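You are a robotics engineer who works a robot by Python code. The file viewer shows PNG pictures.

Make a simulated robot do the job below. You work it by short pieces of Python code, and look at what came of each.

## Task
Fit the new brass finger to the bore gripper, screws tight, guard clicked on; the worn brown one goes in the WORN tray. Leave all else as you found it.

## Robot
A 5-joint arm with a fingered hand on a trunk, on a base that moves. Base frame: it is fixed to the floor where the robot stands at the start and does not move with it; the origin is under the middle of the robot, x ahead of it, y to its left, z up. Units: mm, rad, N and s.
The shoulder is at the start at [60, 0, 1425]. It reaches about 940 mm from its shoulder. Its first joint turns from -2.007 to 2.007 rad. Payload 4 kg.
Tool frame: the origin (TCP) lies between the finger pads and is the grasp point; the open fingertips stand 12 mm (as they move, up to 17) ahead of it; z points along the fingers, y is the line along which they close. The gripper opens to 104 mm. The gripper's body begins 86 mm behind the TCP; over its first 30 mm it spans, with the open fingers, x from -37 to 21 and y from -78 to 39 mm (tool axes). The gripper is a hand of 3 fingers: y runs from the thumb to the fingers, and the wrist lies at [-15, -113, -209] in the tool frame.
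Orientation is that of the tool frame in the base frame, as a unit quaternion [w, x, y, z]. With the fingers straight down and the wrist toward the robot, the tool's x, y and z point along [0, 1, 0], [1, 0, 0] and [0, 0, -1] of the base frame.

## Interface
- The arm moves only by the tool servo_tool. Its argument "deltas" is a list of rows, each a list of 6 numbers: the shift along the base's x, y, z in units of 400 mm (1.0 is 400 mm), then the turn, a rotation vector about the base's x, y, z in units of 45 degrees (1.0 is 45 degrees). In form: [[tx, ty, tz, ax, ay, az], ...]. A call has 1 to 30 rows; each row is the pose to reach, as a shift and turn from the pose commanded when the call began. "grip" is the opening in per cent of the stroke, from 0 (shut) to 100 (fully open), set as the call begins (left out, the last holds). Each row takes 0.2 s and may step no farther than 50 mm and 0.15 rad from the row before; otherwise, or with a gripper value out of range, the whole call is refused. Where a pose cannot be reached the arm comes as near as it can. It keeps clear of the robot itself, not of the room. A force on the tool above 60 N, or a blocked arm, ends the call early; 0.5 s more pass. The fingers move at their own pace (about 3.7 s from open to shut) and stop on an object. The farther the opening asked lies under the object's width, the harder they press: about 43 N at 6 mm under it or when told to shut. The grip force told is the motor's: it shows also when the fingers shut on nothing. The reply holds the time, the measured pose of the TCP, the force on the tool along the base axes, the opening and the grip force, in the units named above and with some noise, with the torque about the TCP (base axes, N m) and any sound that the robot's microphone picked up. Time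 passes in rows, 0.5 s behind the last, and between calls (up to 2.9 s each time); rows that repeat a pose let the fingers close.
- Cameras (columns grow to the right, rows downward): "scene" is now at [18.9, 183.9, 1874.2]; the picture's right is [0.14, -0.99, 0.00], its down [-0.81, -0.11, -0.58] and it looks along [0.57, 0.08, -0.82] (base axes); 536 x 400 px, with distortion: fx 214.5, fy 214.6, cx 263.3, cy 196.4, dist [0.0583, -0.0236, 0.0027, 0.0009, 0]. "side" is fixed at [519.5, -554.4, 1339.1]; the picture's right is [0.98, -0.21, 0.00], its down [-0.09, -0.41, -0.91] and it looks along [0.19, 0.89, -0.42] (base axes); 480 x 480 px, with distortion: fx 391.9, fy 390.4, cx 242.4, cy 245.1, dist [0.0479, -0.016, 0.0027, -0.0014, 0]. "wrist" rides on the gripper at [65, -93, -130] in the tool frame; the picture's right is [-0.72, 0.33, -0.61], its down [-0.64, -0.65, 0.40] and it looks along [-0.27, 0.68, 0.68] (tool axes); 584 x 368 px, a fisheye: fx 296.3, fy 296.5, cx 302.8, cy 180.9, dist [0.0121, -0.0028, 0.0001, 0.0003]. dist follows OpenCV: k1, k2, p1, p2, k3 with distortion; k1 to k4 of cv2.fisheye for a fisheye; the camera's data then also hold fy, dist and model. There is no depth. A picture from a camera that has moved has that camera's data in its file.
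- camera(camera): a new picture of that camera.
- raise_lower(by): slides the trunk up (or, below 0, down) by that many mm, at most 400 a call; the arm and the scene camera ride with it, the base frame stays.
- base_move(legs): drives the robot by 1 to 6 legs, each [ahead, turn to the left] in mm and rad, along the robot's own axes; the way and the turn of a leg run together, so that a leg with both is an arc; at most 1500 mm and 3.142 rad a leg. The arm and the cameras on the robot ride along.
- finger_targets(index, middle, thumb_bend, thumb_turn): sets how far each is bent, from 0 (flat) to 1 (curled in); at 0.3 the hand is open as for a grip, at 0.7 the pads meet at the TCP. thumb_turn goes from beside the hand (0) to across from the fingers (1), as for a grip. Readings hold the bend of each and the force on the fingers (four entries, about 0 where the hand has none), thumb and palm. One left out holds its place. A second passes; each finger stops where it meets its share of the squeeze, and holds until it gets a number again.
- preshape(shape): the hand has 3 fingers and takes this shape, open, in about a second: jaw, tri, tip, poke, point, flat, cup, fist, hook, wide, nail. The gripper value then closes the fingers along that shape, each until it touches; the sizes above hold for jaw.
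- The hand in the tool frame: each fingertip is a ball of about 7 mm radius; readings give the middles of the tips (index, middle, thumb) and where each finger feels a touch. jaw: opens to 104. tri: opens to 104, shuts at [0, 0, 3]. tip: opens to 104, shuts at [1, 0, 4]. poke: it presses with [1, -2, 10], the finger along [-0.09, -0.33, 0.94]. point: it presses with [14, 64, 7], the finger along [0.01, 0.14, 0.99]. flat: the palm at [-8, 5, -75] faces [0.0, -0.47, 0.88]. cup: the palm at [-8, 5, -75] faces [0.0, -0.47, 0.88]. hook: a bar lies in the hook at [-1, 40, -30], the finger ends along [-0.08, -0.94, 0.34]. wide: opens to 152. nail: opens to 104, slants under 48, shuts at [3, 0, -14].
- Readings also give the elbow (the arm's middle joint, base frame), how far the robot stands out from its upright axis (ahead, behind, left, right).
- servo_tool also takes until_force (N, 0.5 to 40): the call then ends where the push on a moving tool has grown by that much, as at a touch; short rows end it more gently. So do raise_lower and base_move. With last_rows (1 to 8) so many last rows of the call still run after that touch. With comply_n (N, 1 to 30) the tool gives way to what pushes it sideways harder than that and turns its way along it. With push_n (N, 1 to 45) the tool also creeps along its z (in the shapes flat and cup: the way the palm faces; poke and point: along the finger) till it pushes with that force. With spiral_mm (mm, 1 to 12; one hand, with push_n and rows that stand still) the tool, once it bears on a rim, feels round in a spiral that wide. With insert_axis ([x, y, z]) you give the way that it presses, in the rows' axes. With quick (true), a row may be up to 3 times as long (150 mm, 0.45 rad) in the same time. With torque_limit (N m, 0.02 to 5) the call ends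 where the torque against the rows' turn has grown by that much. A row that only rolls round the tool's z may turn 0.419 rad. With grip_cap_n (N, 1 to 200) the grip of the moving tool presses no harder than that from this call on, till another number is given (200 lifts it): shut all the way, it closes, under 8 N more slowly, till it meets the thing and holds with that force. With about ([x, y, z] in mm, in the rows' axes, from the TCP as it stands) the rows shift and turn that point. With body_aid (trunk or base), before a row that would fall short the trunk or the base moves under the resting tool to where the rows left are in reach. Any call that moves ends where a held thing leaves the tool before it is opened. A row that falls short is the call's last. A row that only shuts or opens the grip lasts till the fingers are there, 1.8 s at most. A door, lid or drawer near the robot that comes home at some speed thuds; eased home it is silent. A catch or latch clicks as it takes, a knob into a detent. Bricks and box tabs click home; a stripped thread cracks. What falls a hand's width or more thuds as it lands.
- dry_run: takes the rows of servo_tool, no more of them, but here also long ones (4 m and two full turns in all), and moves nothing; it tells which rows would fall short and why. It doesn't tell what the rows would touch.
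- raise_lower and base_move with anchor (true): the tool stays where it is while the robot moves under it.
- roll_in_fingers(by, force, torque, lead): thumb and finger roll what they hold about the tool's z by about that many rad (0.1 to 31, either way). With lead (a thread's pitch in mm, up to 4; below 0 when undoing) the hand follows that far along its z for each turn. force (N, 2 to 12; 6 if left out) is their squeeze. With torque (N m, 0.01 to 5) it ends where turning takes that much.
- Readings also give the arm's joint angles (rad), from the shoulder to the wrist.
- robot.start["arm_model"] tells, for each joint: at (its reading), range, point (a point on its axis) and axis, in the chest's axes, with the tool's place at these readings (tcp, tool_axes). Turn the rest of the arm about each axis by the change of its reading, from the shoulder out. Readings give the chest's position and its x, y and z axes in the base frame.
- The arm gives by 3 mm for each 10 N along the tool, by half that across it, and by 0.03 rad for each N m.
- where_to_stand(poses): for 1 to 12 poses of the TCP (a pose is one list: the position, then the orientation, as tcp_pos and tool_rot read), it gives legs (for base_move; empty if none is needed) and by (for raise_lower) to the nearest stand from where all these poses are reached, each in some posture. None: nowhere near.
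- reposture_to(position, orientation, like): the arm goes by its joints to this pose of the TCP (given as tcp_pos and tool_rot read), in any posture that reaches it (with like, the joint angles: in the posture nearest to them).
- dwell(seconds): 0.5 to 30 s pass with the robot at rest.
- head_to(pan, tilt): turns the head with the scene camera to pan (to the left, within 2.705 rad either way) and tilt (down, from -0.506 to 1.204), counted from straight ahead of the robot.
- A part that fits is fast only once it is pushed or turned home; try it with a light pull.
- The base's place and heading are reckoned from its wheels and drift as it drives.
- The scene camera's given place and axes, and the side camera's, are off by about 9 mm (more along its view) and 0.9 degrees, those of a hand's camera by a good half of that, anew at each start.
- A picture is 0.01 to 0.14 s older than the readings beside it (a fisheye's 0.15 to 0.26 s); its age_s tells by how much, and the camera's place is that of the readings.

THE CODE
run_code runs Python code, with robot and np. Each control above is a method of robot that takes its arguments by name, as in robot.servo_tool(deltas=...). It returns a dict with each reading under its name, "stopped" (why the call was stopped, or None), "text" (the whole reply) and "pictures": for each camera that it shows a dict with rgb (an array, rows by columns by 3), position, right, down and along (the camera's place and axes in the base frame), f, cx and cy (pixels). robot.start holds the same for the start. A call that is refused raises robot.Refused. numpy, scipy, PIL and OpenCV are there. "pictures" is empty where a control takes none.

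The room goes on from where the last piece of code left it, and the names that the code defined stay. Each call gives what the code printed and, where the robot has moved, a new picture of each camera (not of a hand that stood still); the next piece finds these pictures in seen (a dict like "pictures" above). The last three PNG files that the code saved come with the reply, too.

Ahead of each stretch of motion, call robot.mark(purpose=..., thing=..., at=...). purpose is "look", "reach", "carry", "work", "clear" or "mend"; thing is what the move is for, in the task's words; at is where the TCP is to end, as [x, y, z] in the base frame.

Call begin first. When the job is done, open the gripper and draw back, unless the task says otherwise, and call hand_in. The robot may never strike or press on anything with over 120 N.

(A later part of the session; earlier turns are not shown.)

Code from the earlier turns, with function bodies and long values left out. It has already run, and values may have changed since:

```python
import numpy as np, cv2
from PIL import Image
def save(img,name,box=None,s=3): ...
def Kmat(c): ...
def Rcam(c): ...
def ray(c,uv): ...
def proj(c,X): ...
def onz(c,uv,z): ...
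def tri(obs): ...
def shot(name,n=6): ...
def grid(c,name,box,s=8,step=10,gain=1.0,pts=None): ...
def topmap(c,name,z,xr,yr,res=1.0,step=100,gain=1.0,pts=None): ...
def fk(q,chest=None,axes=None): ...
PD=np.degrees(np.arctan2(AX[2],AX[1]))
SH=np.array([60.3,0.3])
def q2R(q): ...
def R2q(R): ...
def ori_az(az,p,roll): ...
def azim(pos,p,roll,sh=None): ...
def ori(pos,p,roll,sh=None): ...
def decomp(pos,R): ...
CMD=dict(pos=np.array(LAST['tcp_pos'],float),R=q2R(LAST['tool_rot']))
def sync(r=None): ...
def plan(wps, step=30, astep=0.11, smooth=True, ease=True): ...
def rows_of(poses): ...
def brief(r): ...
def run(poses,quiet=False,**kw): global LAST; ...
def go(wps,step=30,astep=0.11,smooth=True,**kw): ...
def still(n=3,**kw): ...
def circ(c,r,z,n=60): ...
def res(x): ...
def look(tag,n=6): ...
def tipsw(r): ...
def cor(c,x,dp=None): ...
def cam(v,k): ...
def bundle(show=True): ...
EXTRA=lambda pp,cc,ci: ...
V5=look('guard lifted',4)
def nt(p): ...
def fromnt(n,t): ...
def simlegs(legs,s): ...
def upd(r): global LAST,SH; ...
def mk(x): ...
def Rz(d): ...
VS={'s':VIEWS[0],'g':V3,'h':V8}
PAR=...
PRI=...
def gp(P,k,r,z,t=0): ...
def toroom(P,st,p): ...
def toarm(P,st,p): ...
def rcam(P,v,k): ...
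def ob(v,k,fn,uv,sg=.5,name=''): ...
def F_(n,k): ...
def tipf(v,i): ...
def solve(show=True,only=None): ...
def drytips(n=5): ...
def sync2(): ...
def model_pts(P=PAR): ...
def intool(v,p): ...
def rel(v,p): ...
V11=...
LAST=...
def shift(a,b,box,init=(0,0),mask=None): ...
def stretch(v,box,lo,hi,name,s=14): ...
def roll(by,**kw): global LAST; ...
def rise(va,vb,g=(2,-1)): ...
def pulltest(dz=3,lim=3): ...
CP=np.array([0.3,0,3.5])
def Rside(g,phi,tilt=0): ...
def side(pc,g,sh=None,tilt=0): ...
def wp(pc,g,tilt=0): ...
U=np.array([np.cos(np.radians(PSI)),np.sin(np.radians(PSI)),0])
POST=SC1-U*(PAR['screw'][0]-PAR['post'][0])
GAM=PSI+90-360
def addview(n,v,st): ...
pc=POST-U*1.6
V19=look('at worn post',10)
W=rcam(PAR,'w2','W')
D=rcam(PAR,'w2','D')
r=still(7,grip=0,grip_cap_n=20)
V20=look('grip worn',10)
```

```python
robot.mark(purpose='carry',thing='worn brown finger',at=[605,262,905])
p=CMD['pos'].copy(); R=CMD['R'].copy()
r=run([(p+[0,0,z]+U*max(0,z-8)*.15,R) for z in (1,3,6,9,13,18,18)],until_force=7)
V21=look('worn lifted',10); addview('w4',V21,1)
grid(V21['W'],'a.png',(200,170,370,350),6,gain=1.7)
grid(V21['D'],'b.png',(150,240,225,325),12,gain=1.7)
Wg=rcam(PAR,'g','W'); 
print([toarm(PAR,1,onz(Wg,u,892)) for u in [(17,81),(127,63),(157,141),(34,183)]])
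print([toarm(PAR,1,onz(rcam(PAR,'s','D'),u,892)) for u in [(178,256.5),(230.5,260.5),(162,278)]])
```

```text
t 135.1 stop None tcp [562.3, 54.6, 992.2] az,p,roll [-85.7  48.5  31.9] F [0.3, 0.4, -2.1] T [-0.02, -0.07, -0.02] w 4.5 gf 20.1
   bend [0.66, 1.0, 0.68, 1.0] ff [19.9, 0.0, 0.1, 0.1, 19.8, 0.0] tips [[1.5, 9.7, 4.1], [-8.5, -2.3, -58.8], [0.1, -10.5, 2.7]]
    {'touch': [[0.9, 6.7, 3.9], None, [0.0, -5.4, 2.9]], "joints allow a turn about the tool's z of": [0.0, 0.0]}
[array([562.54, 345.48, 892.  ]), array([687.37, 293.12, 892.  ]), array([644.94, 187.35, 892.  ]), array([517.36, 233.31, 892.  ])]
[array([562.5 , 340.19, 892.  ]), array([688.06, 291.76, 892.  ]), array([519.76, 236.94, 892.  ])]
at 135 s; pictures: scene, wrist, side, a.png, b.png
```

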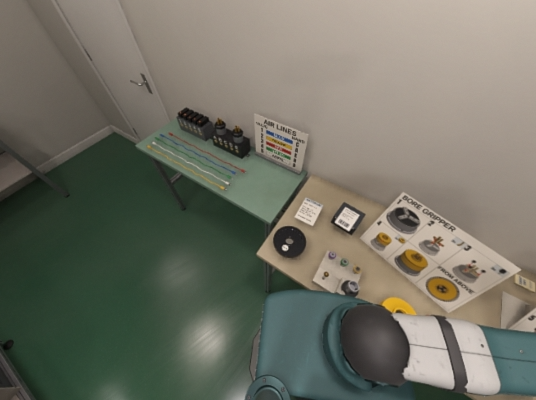

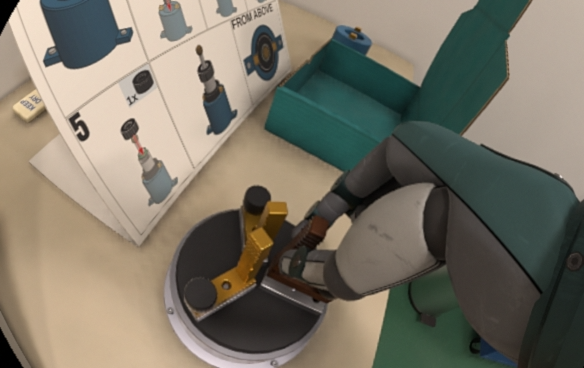

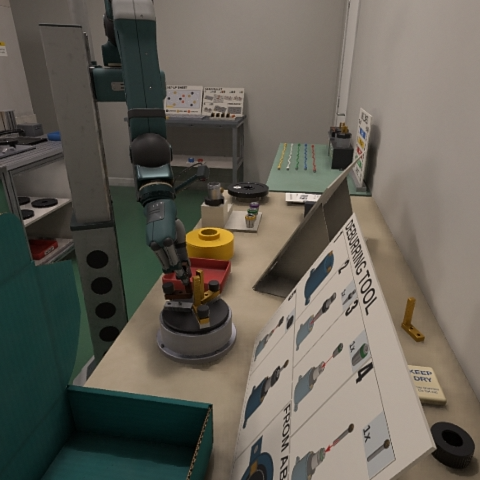

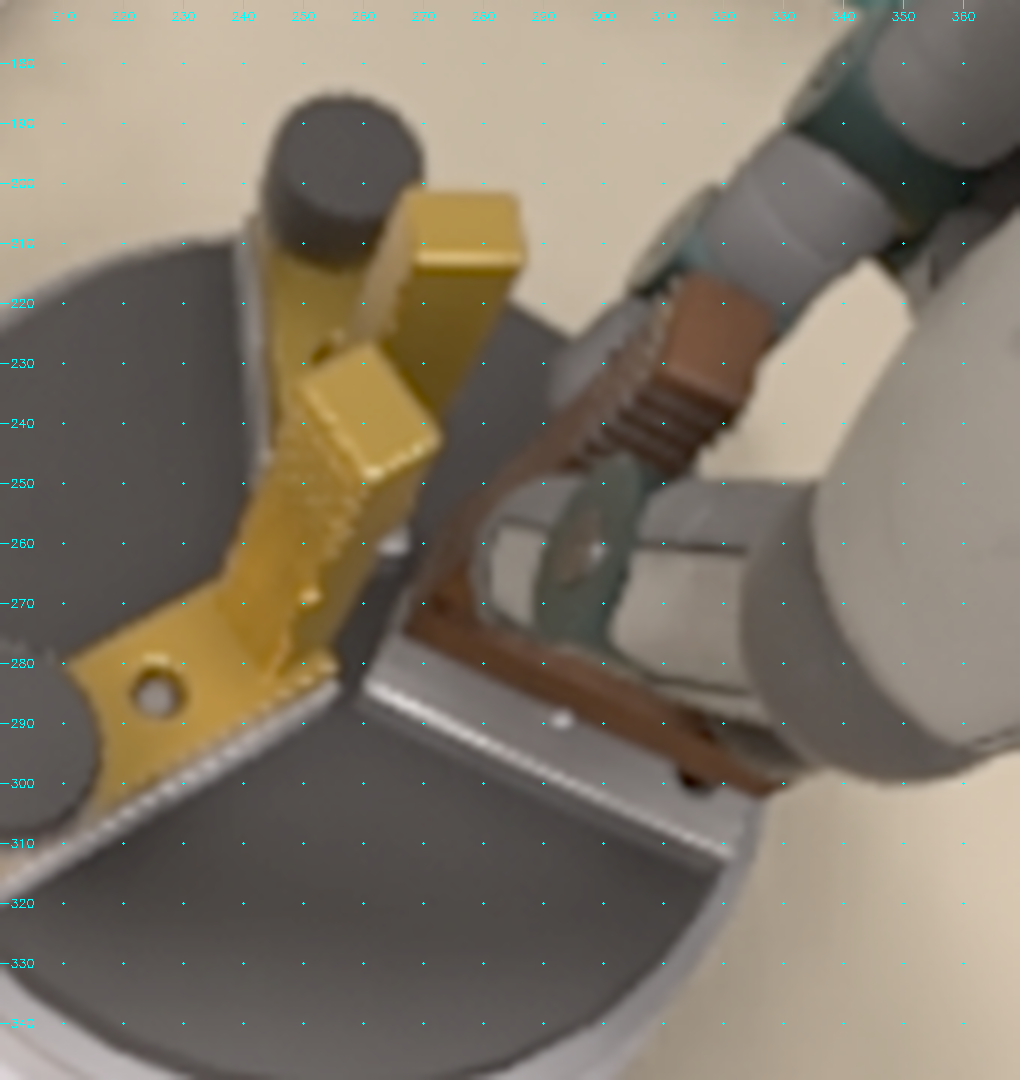

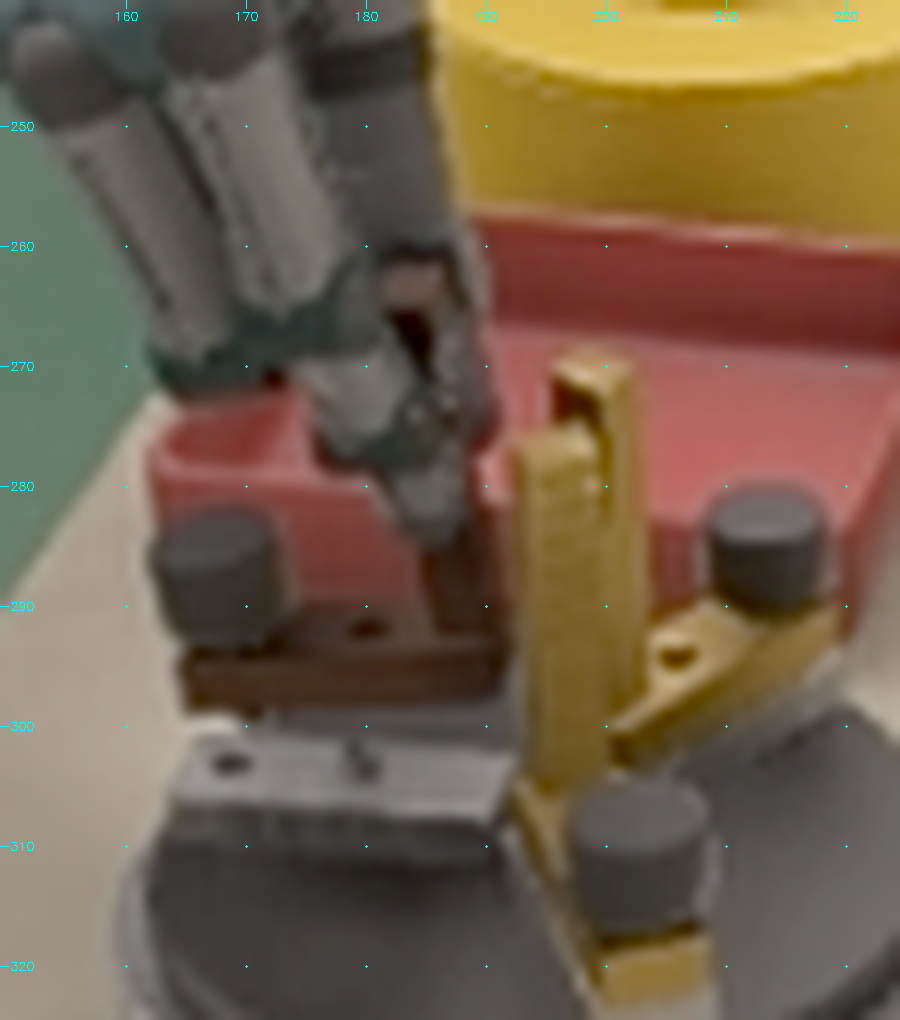

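```python
_,PI1,RO1=decomp(CMD['pos'],CMD['R'])
p=CMD['pos'].copy()
pl=plan([(p+U*30+[0,5,14],PI1,RO1),([545,150,1000],PI1,RO1),([623,261,975],PI1,RO1),([623,261,932],PI1,RO1)],step=24)
print(robot.dry_run(deltas=rows_of(pl))['text'])
r=run(pl,grip_cap_n=38)
V22=look('worn over tray',10); addview('t1',V22,1)
grid(V22['W'],'a.png',(200,170,370,350),6,gain=1.5)
grid(V22['D'],'b.png',(155,215,240,325),10,gain=1.7)
```

```text
every row is in reach
fingertips at the last pose, as now bent (base frame): [[623.0, 251.0, 929.0], [594.0, 269.0, 984.0], [626.0, 271.0, 929.0]]
t 137.9 stop None tcp [623.7, 262.8, 931.7] az,p,roll [-76.1  48.4  32.1] F [-0.2, -0.5, -1.6] T [0.01, -0.03, 0.01] w 3.1 gf 38.7
   bend [0.66, 1.0, 0.68, 1.0] ff [35.9, 0.0, 0.0, 0.0, 35.6, 0.0] tips [[0.9, 10.6, 3.8], [-8.5, -2.3, -58.8], [0.4, -9.2, 3.0]]
    {'touch': [[0.7, 6.8, 3.7], None, [0.5, -4.7, 2.6]], "joints allow a turn about the tool's z of": [0.0, 0.0]}
at 138 s; pictures: scene, wrist, side, a.png, b.png
```

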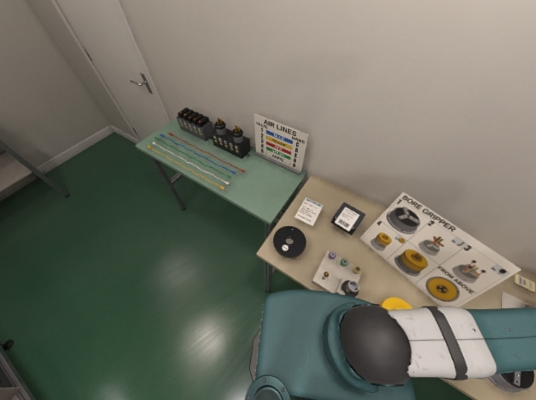

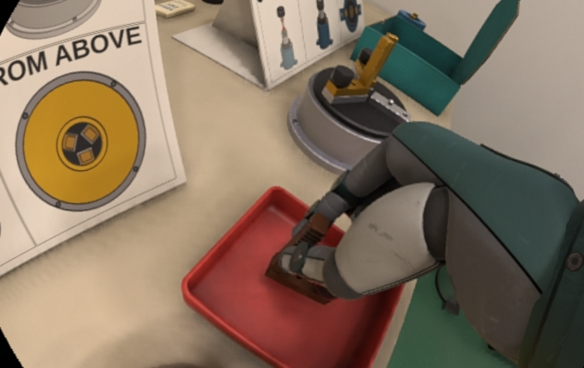

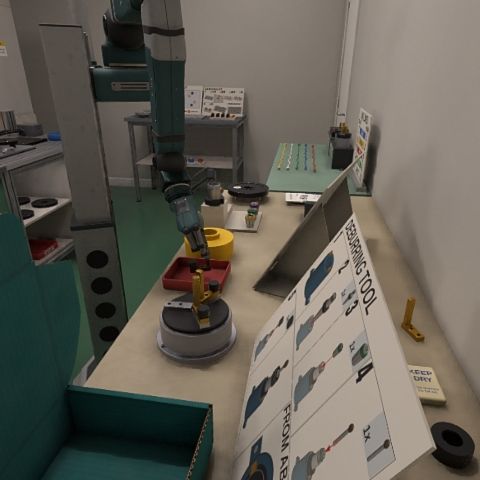

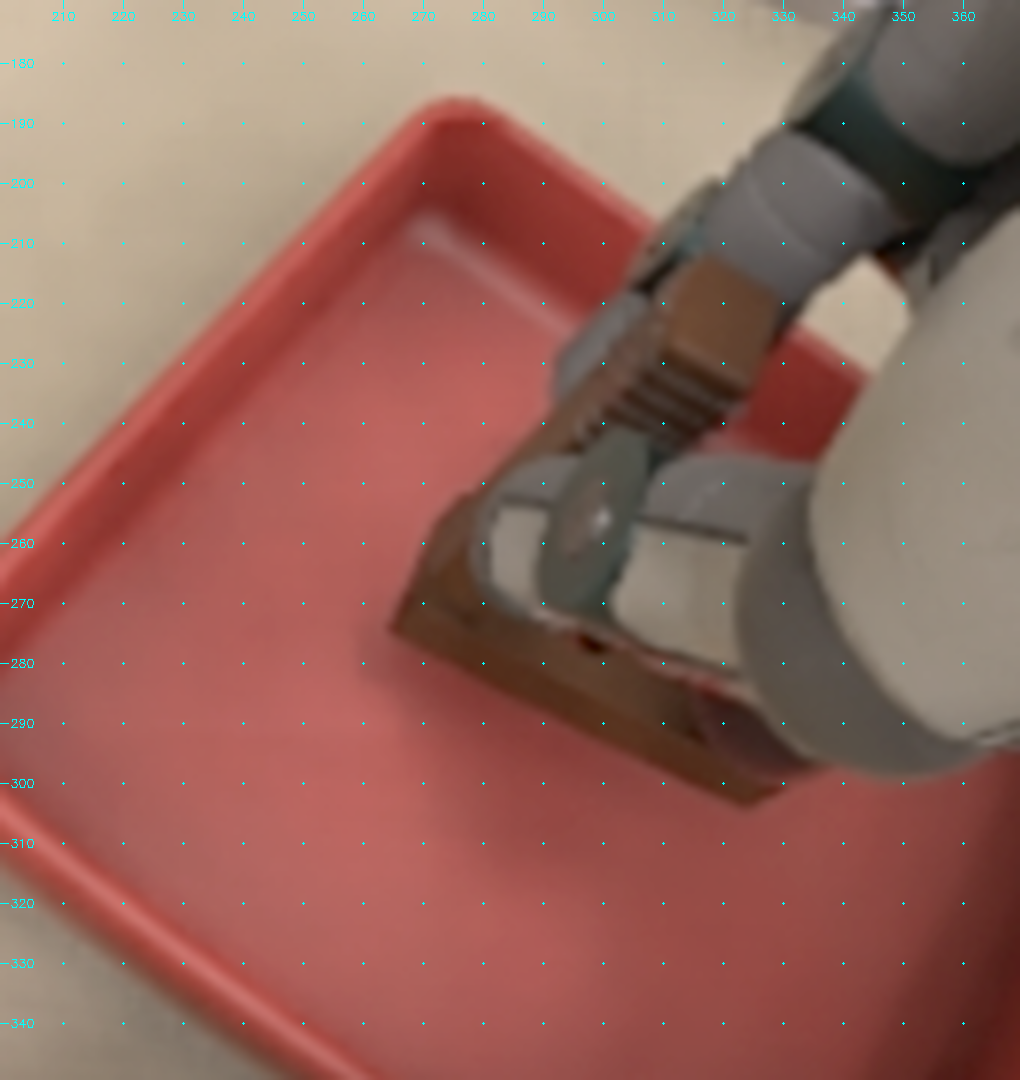

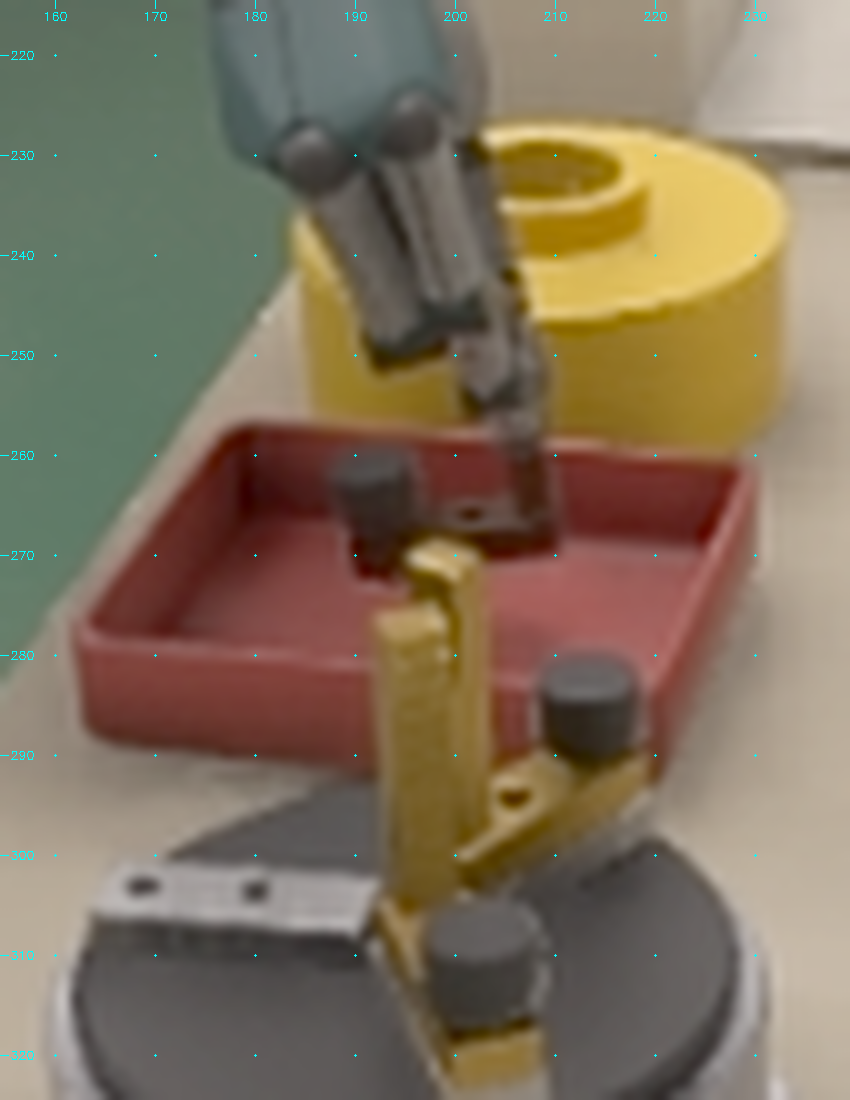

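```python
p=CMD['pos'].copy(); R=CMD['R'].copy()
r=run([(np.r_[p[:2],z],R) for z in (927,921,916)],quiet=True)
r=run([(np.r_[p[:2],z],R) for z in np.arange(914,896,-1.5)],grip_cap_n=15,until_force=4)
V23=look('worn down',10)
grid(V23['W'],'a.png',(200,170,370,350),6,gain=1.5)
grid(V23['D'],'b.png',(155,215,240,325),10,gain=1.7)
```

```text
t 141.2 stop stopped in row 8: the force on the tool changed by as much as was asked; the commanded pose now lies on the row's line, as far along as the tool got tcp [621.9, 262.5, 906.9] az,p,roll [-76.3  48.4  32. ] F [1.4, -0.5, 0.2] T [-0.03, -0.02, -0.02] w 3.3 gf 15.2
   bend [0.66, 1.0, 0.69, 1.0] ff [15.8, 0.1, 0.1, 0.1, 15.8, 0.1] tips [[2.0, 9.4, 5.6], [-8.5, -2.3, -58.8], [1.3, -10.5, 3.2]]
    {'touch': [[2.4, 6.8, 3.2], None, [1.1, -5.1, 2.9]], "joints allow a turn about the tool's z of": [0.0, 0.0], 'stopped in row 8': "the force on the tool changed by as much as was asked; the commanded pose now lies on the row's line, as far along as the tool got"}
at 141 s; pictures: scene, wrist, side, a.png, b.png
```

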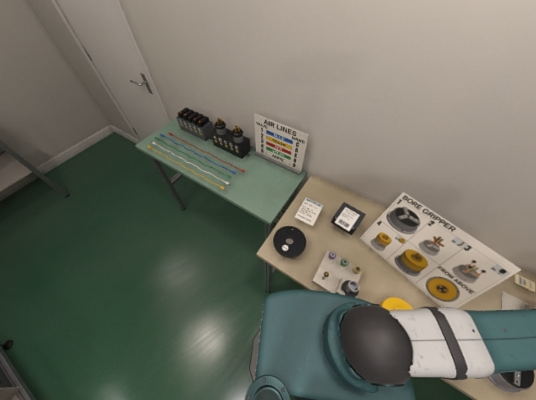

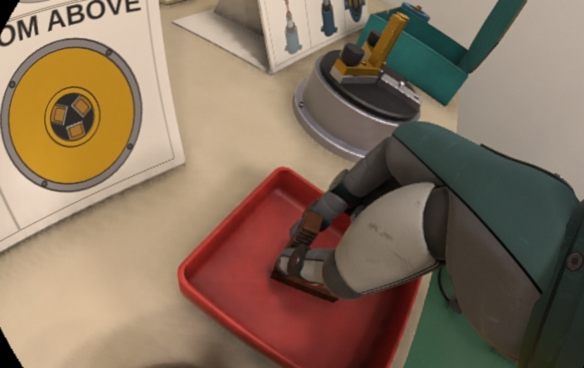

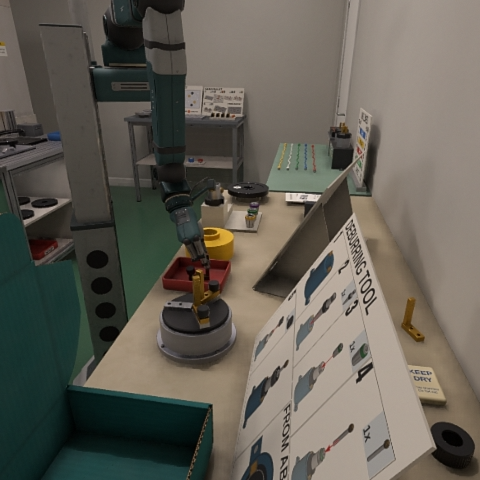

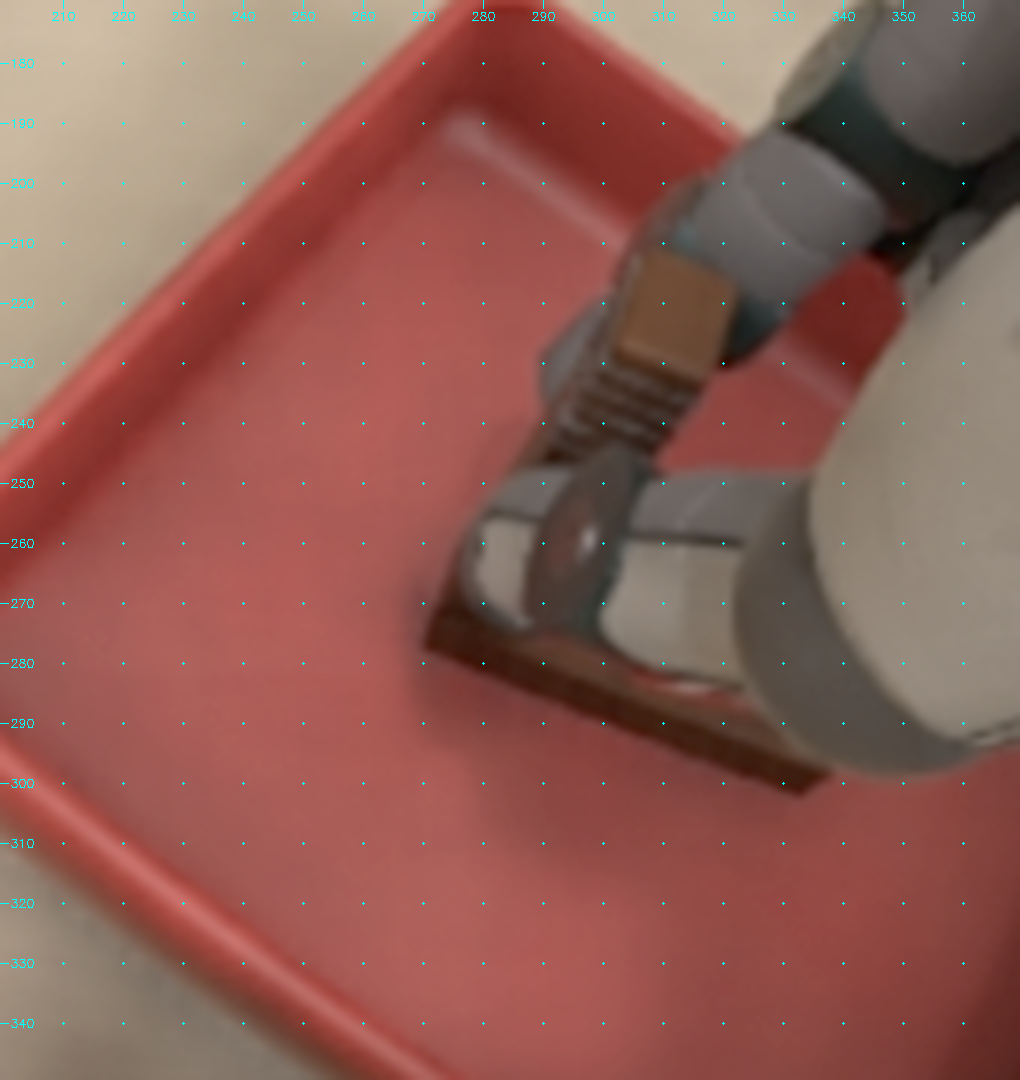

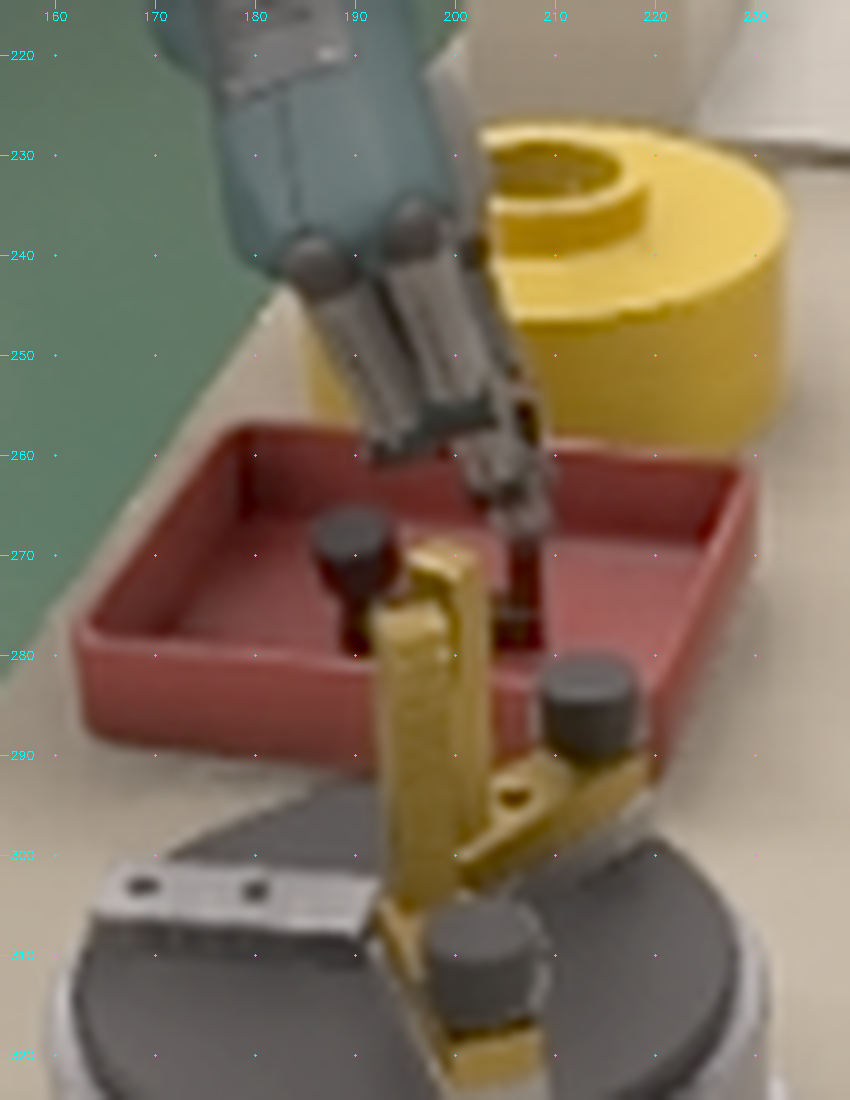

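```python
sync2(); CMD['R']=R.copy(); WORN_DOWN=CMD['pos'].copy()
robot.mark(purpose='clear',thing='worn brown finger',at=[622,262,970])
r=still(5,grip=26,quiet=True)
p=CMD['pos'].copy()
r=go([(p+[0,0,55],PI1,RO1),(p+[-12,0,105],PD-1,12)],step=18,astep=.1)
V24=look('above tray',10); addview('t2',V24,1)
grid(V24['W'],'a.png',(180,200,330,368),6,gain=1.5)
grid(V24['D'],'b.png',(155,225,240,325),10,gain=1.7)
```

```text
t 145.2 stop None tcp [612.5, 259.3, 1012.6] az,p,roll [-76.4  52.1  12.1] F [0.0, 0.3, -0.7] T [0.02, 0.0, 0.01] w 24.9 gf 0.1
   bend [0.58, 0.93, 0.6, 1.0] ff [0.1, 0.0, 0.1, 0.1, 0.1, 0.0] tips [[-0.1, 20.5, 5.2], [-7.7, -4.2, -47.6], [1.2, -21.9, 3.2]]
    {"joints allow a turn about the tool's z of": [0.0, 0.0]}
at 145 s; pictures: scene, wrist, side, a.png, b.png
```

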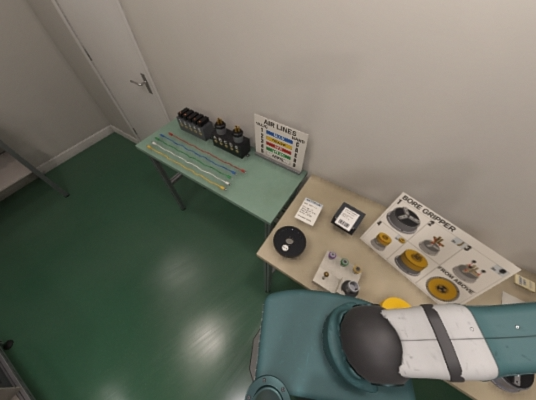

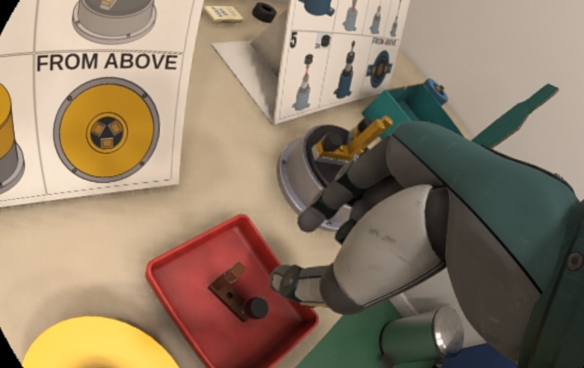

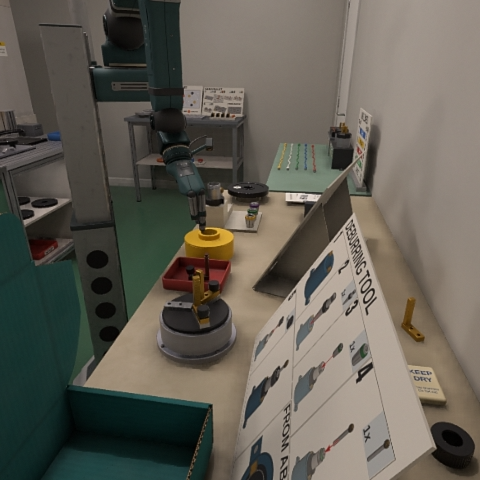

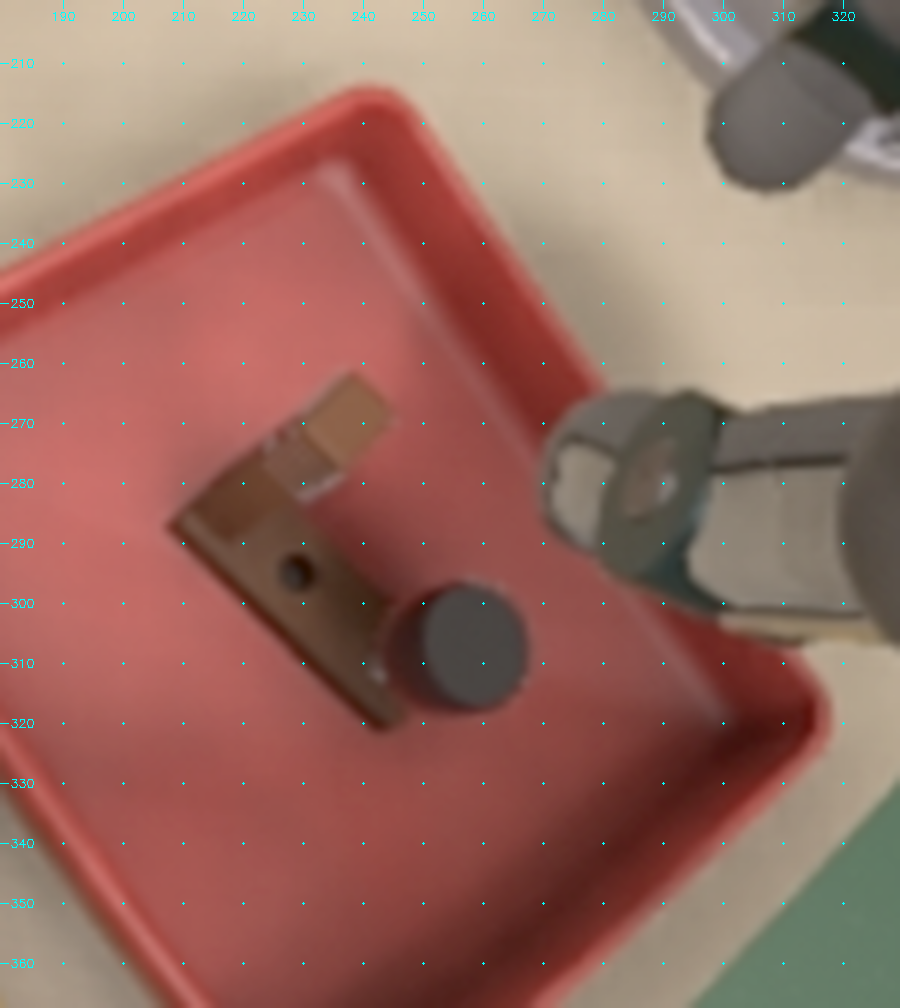

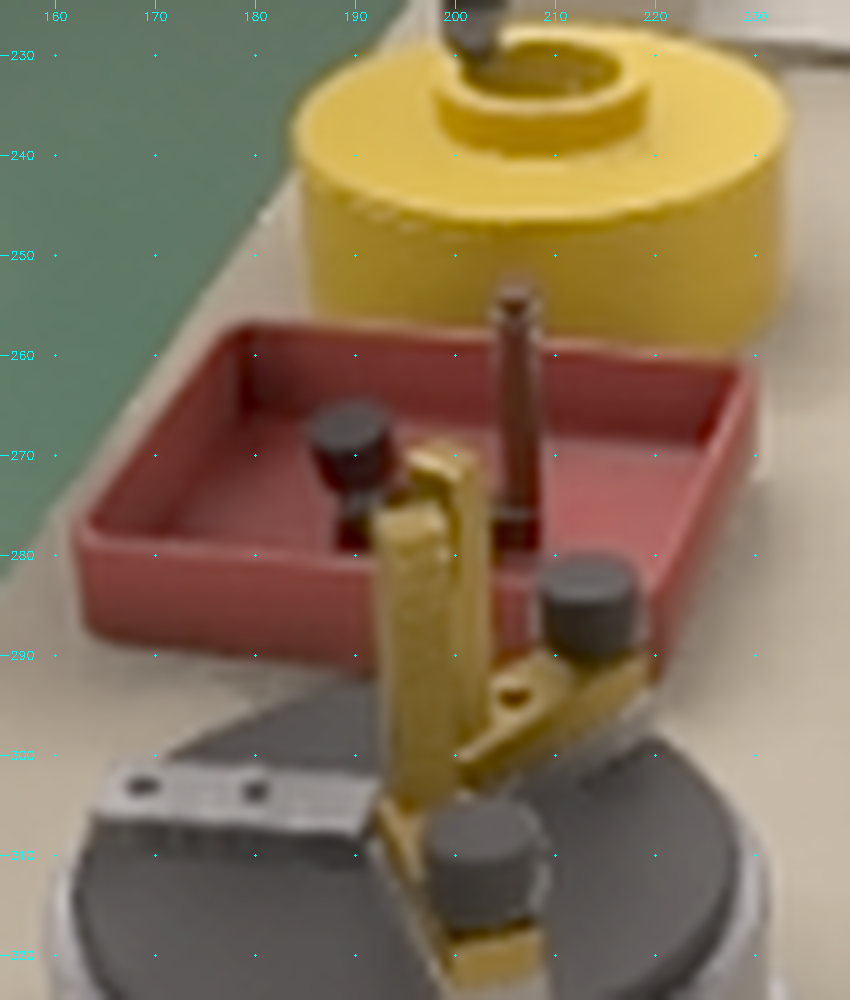

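```python
L_POSE=np.array(LAST['robot x, y, heading']); L_SH_ROOM=toroom(PAR,1,np.r_[SH,0]); print('L shoulder',nt(L_SH_ROOM))
c=toroom(PAR,1,np.r_[LAST['chest position'][:2],0]); h=L_POSE[2]+np.radians(PAR['st1'][2])
goal=fromnt(180,205); d=c[:2]-goal; turn=np.arctan2(d[1],d[0])-h; print(nt(c),np.degrees(turn),np.linalg.norm(d))
robot.mark(purpose='reach',thing='new brass finger',at=[975,17,905])
a=np.radians(-78)
r=go([(np.r_[SH+385*np.array([np.cos(a),np.sin(a)]),1065],PD,-12)],step=30)
r=robot.base_move(legs=[[0,float(turn)]]); upd(r); print(r['robot x, y, heading'],r['stopped'])
c=toroom(PAR,1,np.r_[r['chest position'][:2],0]); h=r['robot x, y, heading'][2]+np.radians(PAR['st1'][2])
d=c[:2]-goal; e=np.arctan2(d[1],d[0])-h; print('heading error',np.degrees(e))
if not r['stopped']:
    r=robot.base_move(legs=[[-float(np.linalg.norm(d)),float(2*e)]]); upd(r); print(r['text']); print(nt(toroom(PAR,1,np.r_[SH,0])))
```

```text
L shoulder [189.67 837.45   0.  ]
[136.38 812.11   0.  ] 68.76642233896521 608.6730827193376
t 146.6 stop None tcp [563.5, 331.5, 1064.8] az,p,roll [-78.7  53.  -11.9] F [0.6, -0.1, -1.0] T [0.02, 0.0, 0.01] w 24.8 gf 0.1
   bend [0.58, 0.93, 0.6, 1.0] ff [0.0, 0.0, 0.1, 0.0, 0.0, 0.0] tips [[-0.1, 20.5, 5.2], [-7.7, -4.2, -47.6], [1.2, -21.9, 3.2]]
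    {"joints allow a turn about the tool's z of": [0.0, 0.0]}
[424.8, 702.2, 1.249] None
heading error 2.0534177886376925
time_s: 153.2
tcp_pos: [645.0, 118.9, 1063.8]
tool_rot: [0.04, 0.701, 0.711, -0.049]
wrist_force: [0.7, 0.0, -0.9]
torque: [0.0, 0.0, 0.03]
width: 24.8
grip_force: 0.0
shape: tip
bend: [0.58, 0.93, 0.6, 1.0]
finger forces: [0.0, 0.0, 0.0, 0.0, 0.0, 0.0]
fingertips: [[-0.1, 20.5, 5.2], [-7.7, -4.2, -47.6], [1.2, -21.9, 3.2]]
joint angles: [1.466, 0.813, 0.0, 2.429, 0.0, -0.745, -0.211]
elbow: [532.5, 129.6, 1630.4]
trunk travel left (down, up): [-938.0, 52.0]
robot x, y, heading: [244.3, 112.1, 1.314]
stands out: [286.0, 286.0, 326.0, 427.0]
chest position: [246.8, 113.6, 1425.5]
chest axes: [[0.2556, 0.9668, 0.0009], [-0.9668, 0.2556, 0.0001], [-0.0002, -0.0009, 1.0]]
head pan, tilt: [0.138, 0.956]
[171.96 257.75   0.  ]
at 153 s; pictures: scene, wrist, side
```

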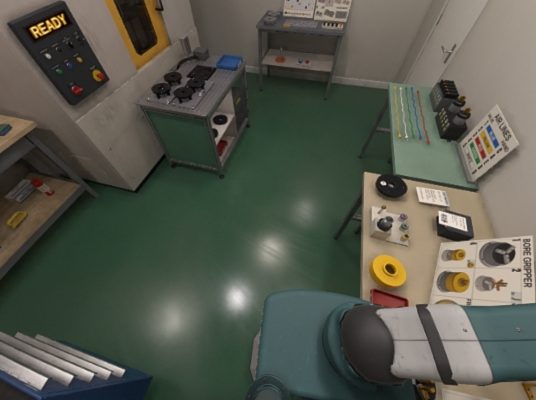

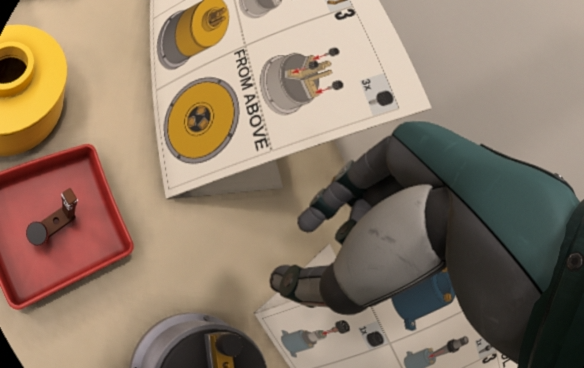

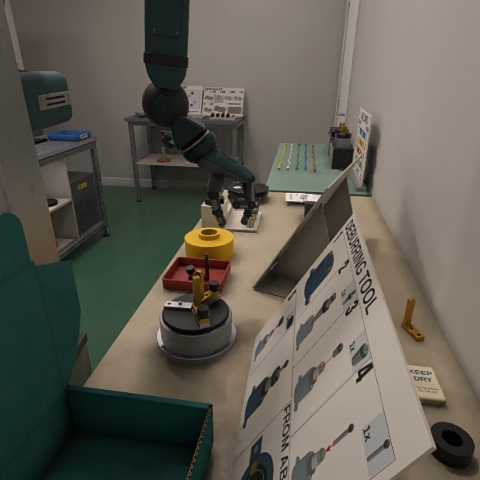

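```python
V25=look('at F',10); PAR['st2']=PAR['st1'].copy()*0.5; PRI['st2']=(0,[30,30,2]); addview('f1',V25,2)
W=rcam(PAR,'f1','W'); D=rcam(PAR,'f1','D')
def multi(c,name,centers,half=16,s=9,gain=1.4,pts=None):
    ims=[]
    H,Wd=c['rgb'].shape[:2]
    for u,v in centers:
        x0=int(np.clip(u-half,0,Wd-2*half)); y0=int(np.clip(v-half,0,H-2*half))
        grid(c,'/tmp/_t.jpg'.replace('.jpg','.bmp'),(x0,y0,x0+2*half,y0+2*half),s,step=5,gain=gain,pts=pts); ims.append(np.array(Image.open('/tmp/_t.bmp')))
    while len(ims)%4 and len(ims)>4: ims.append(ims[0]*0)
    Image.fromarray(np.vstack([np.hstack(ims[i:i+4]) for i in range(0,len(ims),4)])).save(name)
multi(W,'a.png',[(165,198),(431,108),(231,345),(254,313),(70,196),(36,233),(56,221)])
grid(D,'b.png',(130,70,290,240),6,gain=1.6,pts=proj(D,toroom(PAR,2,tipsw(LAST))))
multi(rcam(PAR,'h','W'),'c.png',[(131,135),(89,26)])
```

```text
at 153 s; pictures: a.png, b.png, c.png
```

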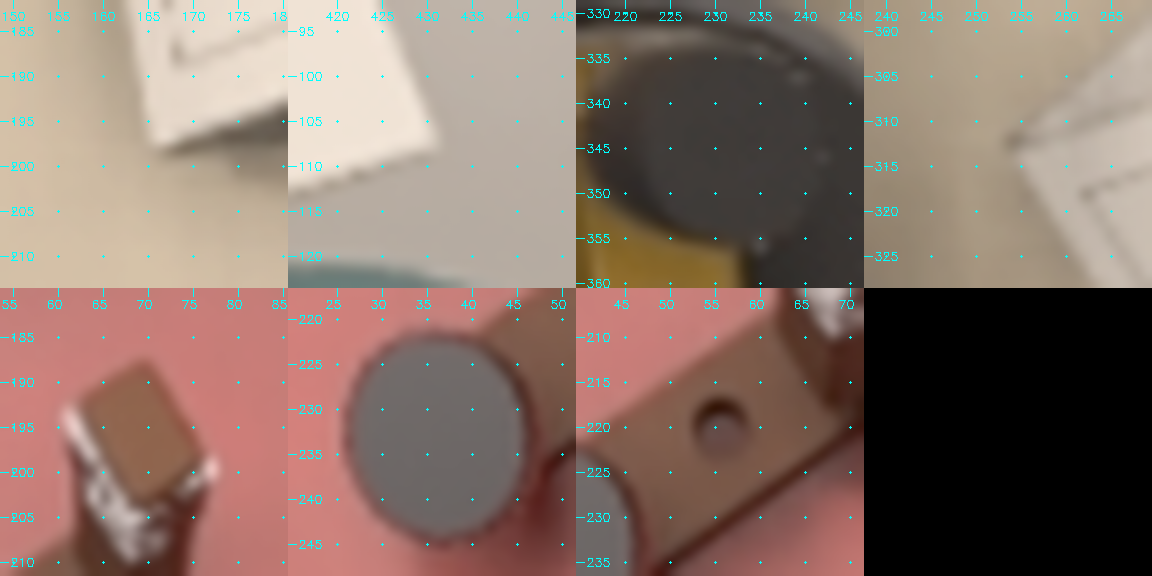

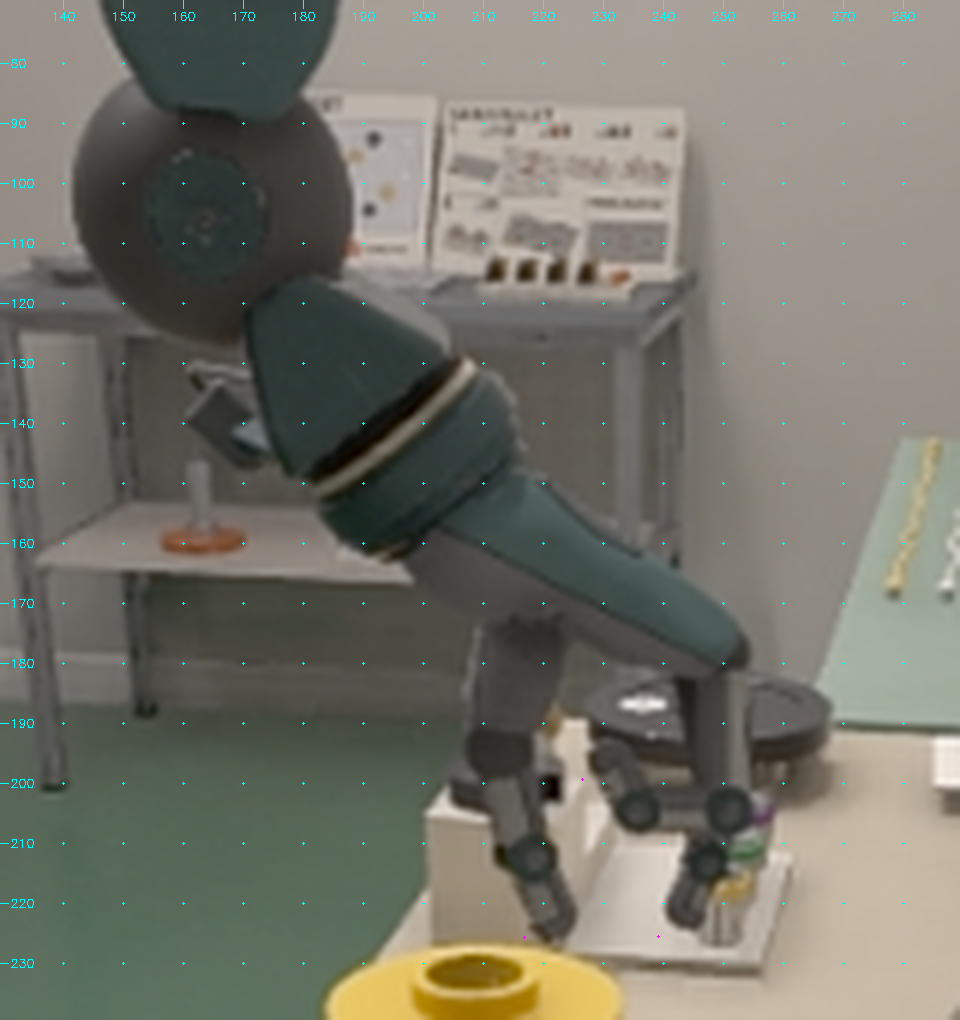

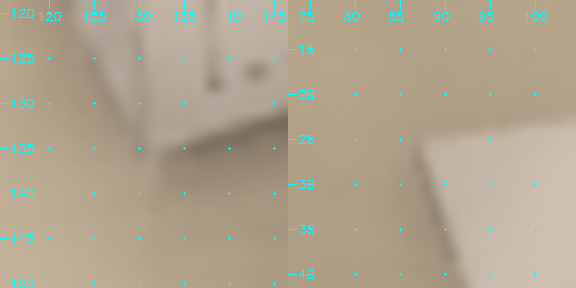

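```python
def fp(n): return lambda P:P['p_'+n]
ob('f1','W',fp('cardc'),(165,198.3),.7,'cardc'); ob('f1','W',fp('cardt'),(431.5,107.7),.7,'cardt'); ob('f1','W',F_('screw',1),(232,344.5),1,'scr1')
ob('f1','D',tipf('f1',0),(244.3,220.5),.7,'tip0'); ob('f1','D',tipf('f1',2),(221.7,222),.7,'tip2')
PAR['p_wtop']=np.array([612.,275,932]);PAR['p_wscr']=np.array([574.,280,897]);PAR['p_wpin']=np.array([598.,278,876])
ob('f1','W',fp('wtop'),(69,195.7),.7,'wtop');ob('t2','W',fp('wtop'),(237,270),.7,'wtop');ob('t2','D',fp('wtop'),(205.8,254.2),.5,'wtop')
ob('f1','W',fp('wscr'),(36.2,233),.7,'wscr');ob('t2','W',fp('wscr'),(258.7,307.2),.7,'wscr');ob('t2','D',fp('wscr'),(189.4,267),.5,'wscr')
ob('f1','W',fp('wpin'),(55.6,220.2),.7,'wpin');ob('t2','W',fp('wpin'),(229,294.7),.7,'wpin')
for j,uv in [(1,(269.3,220.3)),(2,(286.7,188.5))]: ob('w2','W',F_('post',j),uv,.5,'post%d'%j)
ob('w2','W',F_('screw',2),(264,181),.7,'scr2'); ob('w2','W',F_('pin',1),(229.7,274.7),.4,'pin1')
s=solve()
print('shoulder',nt(toroom(PAR,2,np.r_[SH,0])))
multi(VS['g']['W'],'a.png',[(360,128)],half=26,s=16)
multi(V5['W'],'b.png',[(373,120)],half=26,s=16)
multi(V24['D'],'c.png',[(412,320)],half=26,s=16)
```

```text
tip0 g W [-1.34  1.94]
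tip1 g W [-1.74  0.98]
tip0 g D [-0.78  1.55]
tip2 g D [-0.1   1.64]
tip0 h W [ 1.68 -1.67]
cardc s D [-1.32 -0.39]
brown g W [0.02 0.98]
tip0 h2 W [-0.95 -3.07]
post1 w1 W [-0.56 -0.93]
scr1 w1 W [1.98 0.66]
pin1 w1 W [1.79 0.81]
tip0 w1 W [ 1.11 -4.69]
tip0 w1 D [-1.5   0.03]
W [ 0.93 -4.96 -1.69 -0.06 -0.07  0.06]
D [-0.17  1.03  8.01  0.28 -0.05 -0.64]
S [-0.89  0.05 -3.29  0.22 -0.29  0.15]
st1 [-11.54  14.06   0.35]
G [565.14  63.48 159.45]
post [ 13.42 999.56]
screw [ 49.6  958.84]
pin [ 28.89 942.28]
gtop [ 66.51 965.6 ]
collar [ 29.   980.74]
tipoff [-0.03  0.5  -1.11]
thoff [ 0.38 -0.49  0.32]
p_cardc [707.31 212.32 865.36]
p_cardt [ 824.25  123.25 1126.4 ]
p_debt [ 812.61  -15.59 1125.42]
p_debr [ 669.99 -408.89 1125.4 ]
p_new [975.14  17.47 926.67]
dvs [-0.    0.05  2.28]
dvg [-0.93  0.87 -1.02]
dvh [ 0.53  0.74 -0.4 ]
dvh2 [-0.   -1.3   0.95]
dvw1 [-2.18  0.2   0.37]
dvk [ 0.29  0.78 -0.5 ]
dvw2 [ 0.28 -0.25  0.2 ]
dvw3 [-0. -0. -0.]
dvw4 [-0.  0. -0.]
dvt1 [ 0.  0. -0.]
dvt2 [ 0.06 -0.34  0.08]
st2 [ 9.25 25.08  2.85]
dvf1 [ 0.02  0.04 -0.2 ]
p_wtop [611.35 276.12 930.89]
p_wscr [571.28 279.6  898.36]
p_wpin [596.12 278.53 874.95]
shoulder [188.27 261.66   0.  ]
at 153 s; pictures: a.png, b.png, c.png
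```

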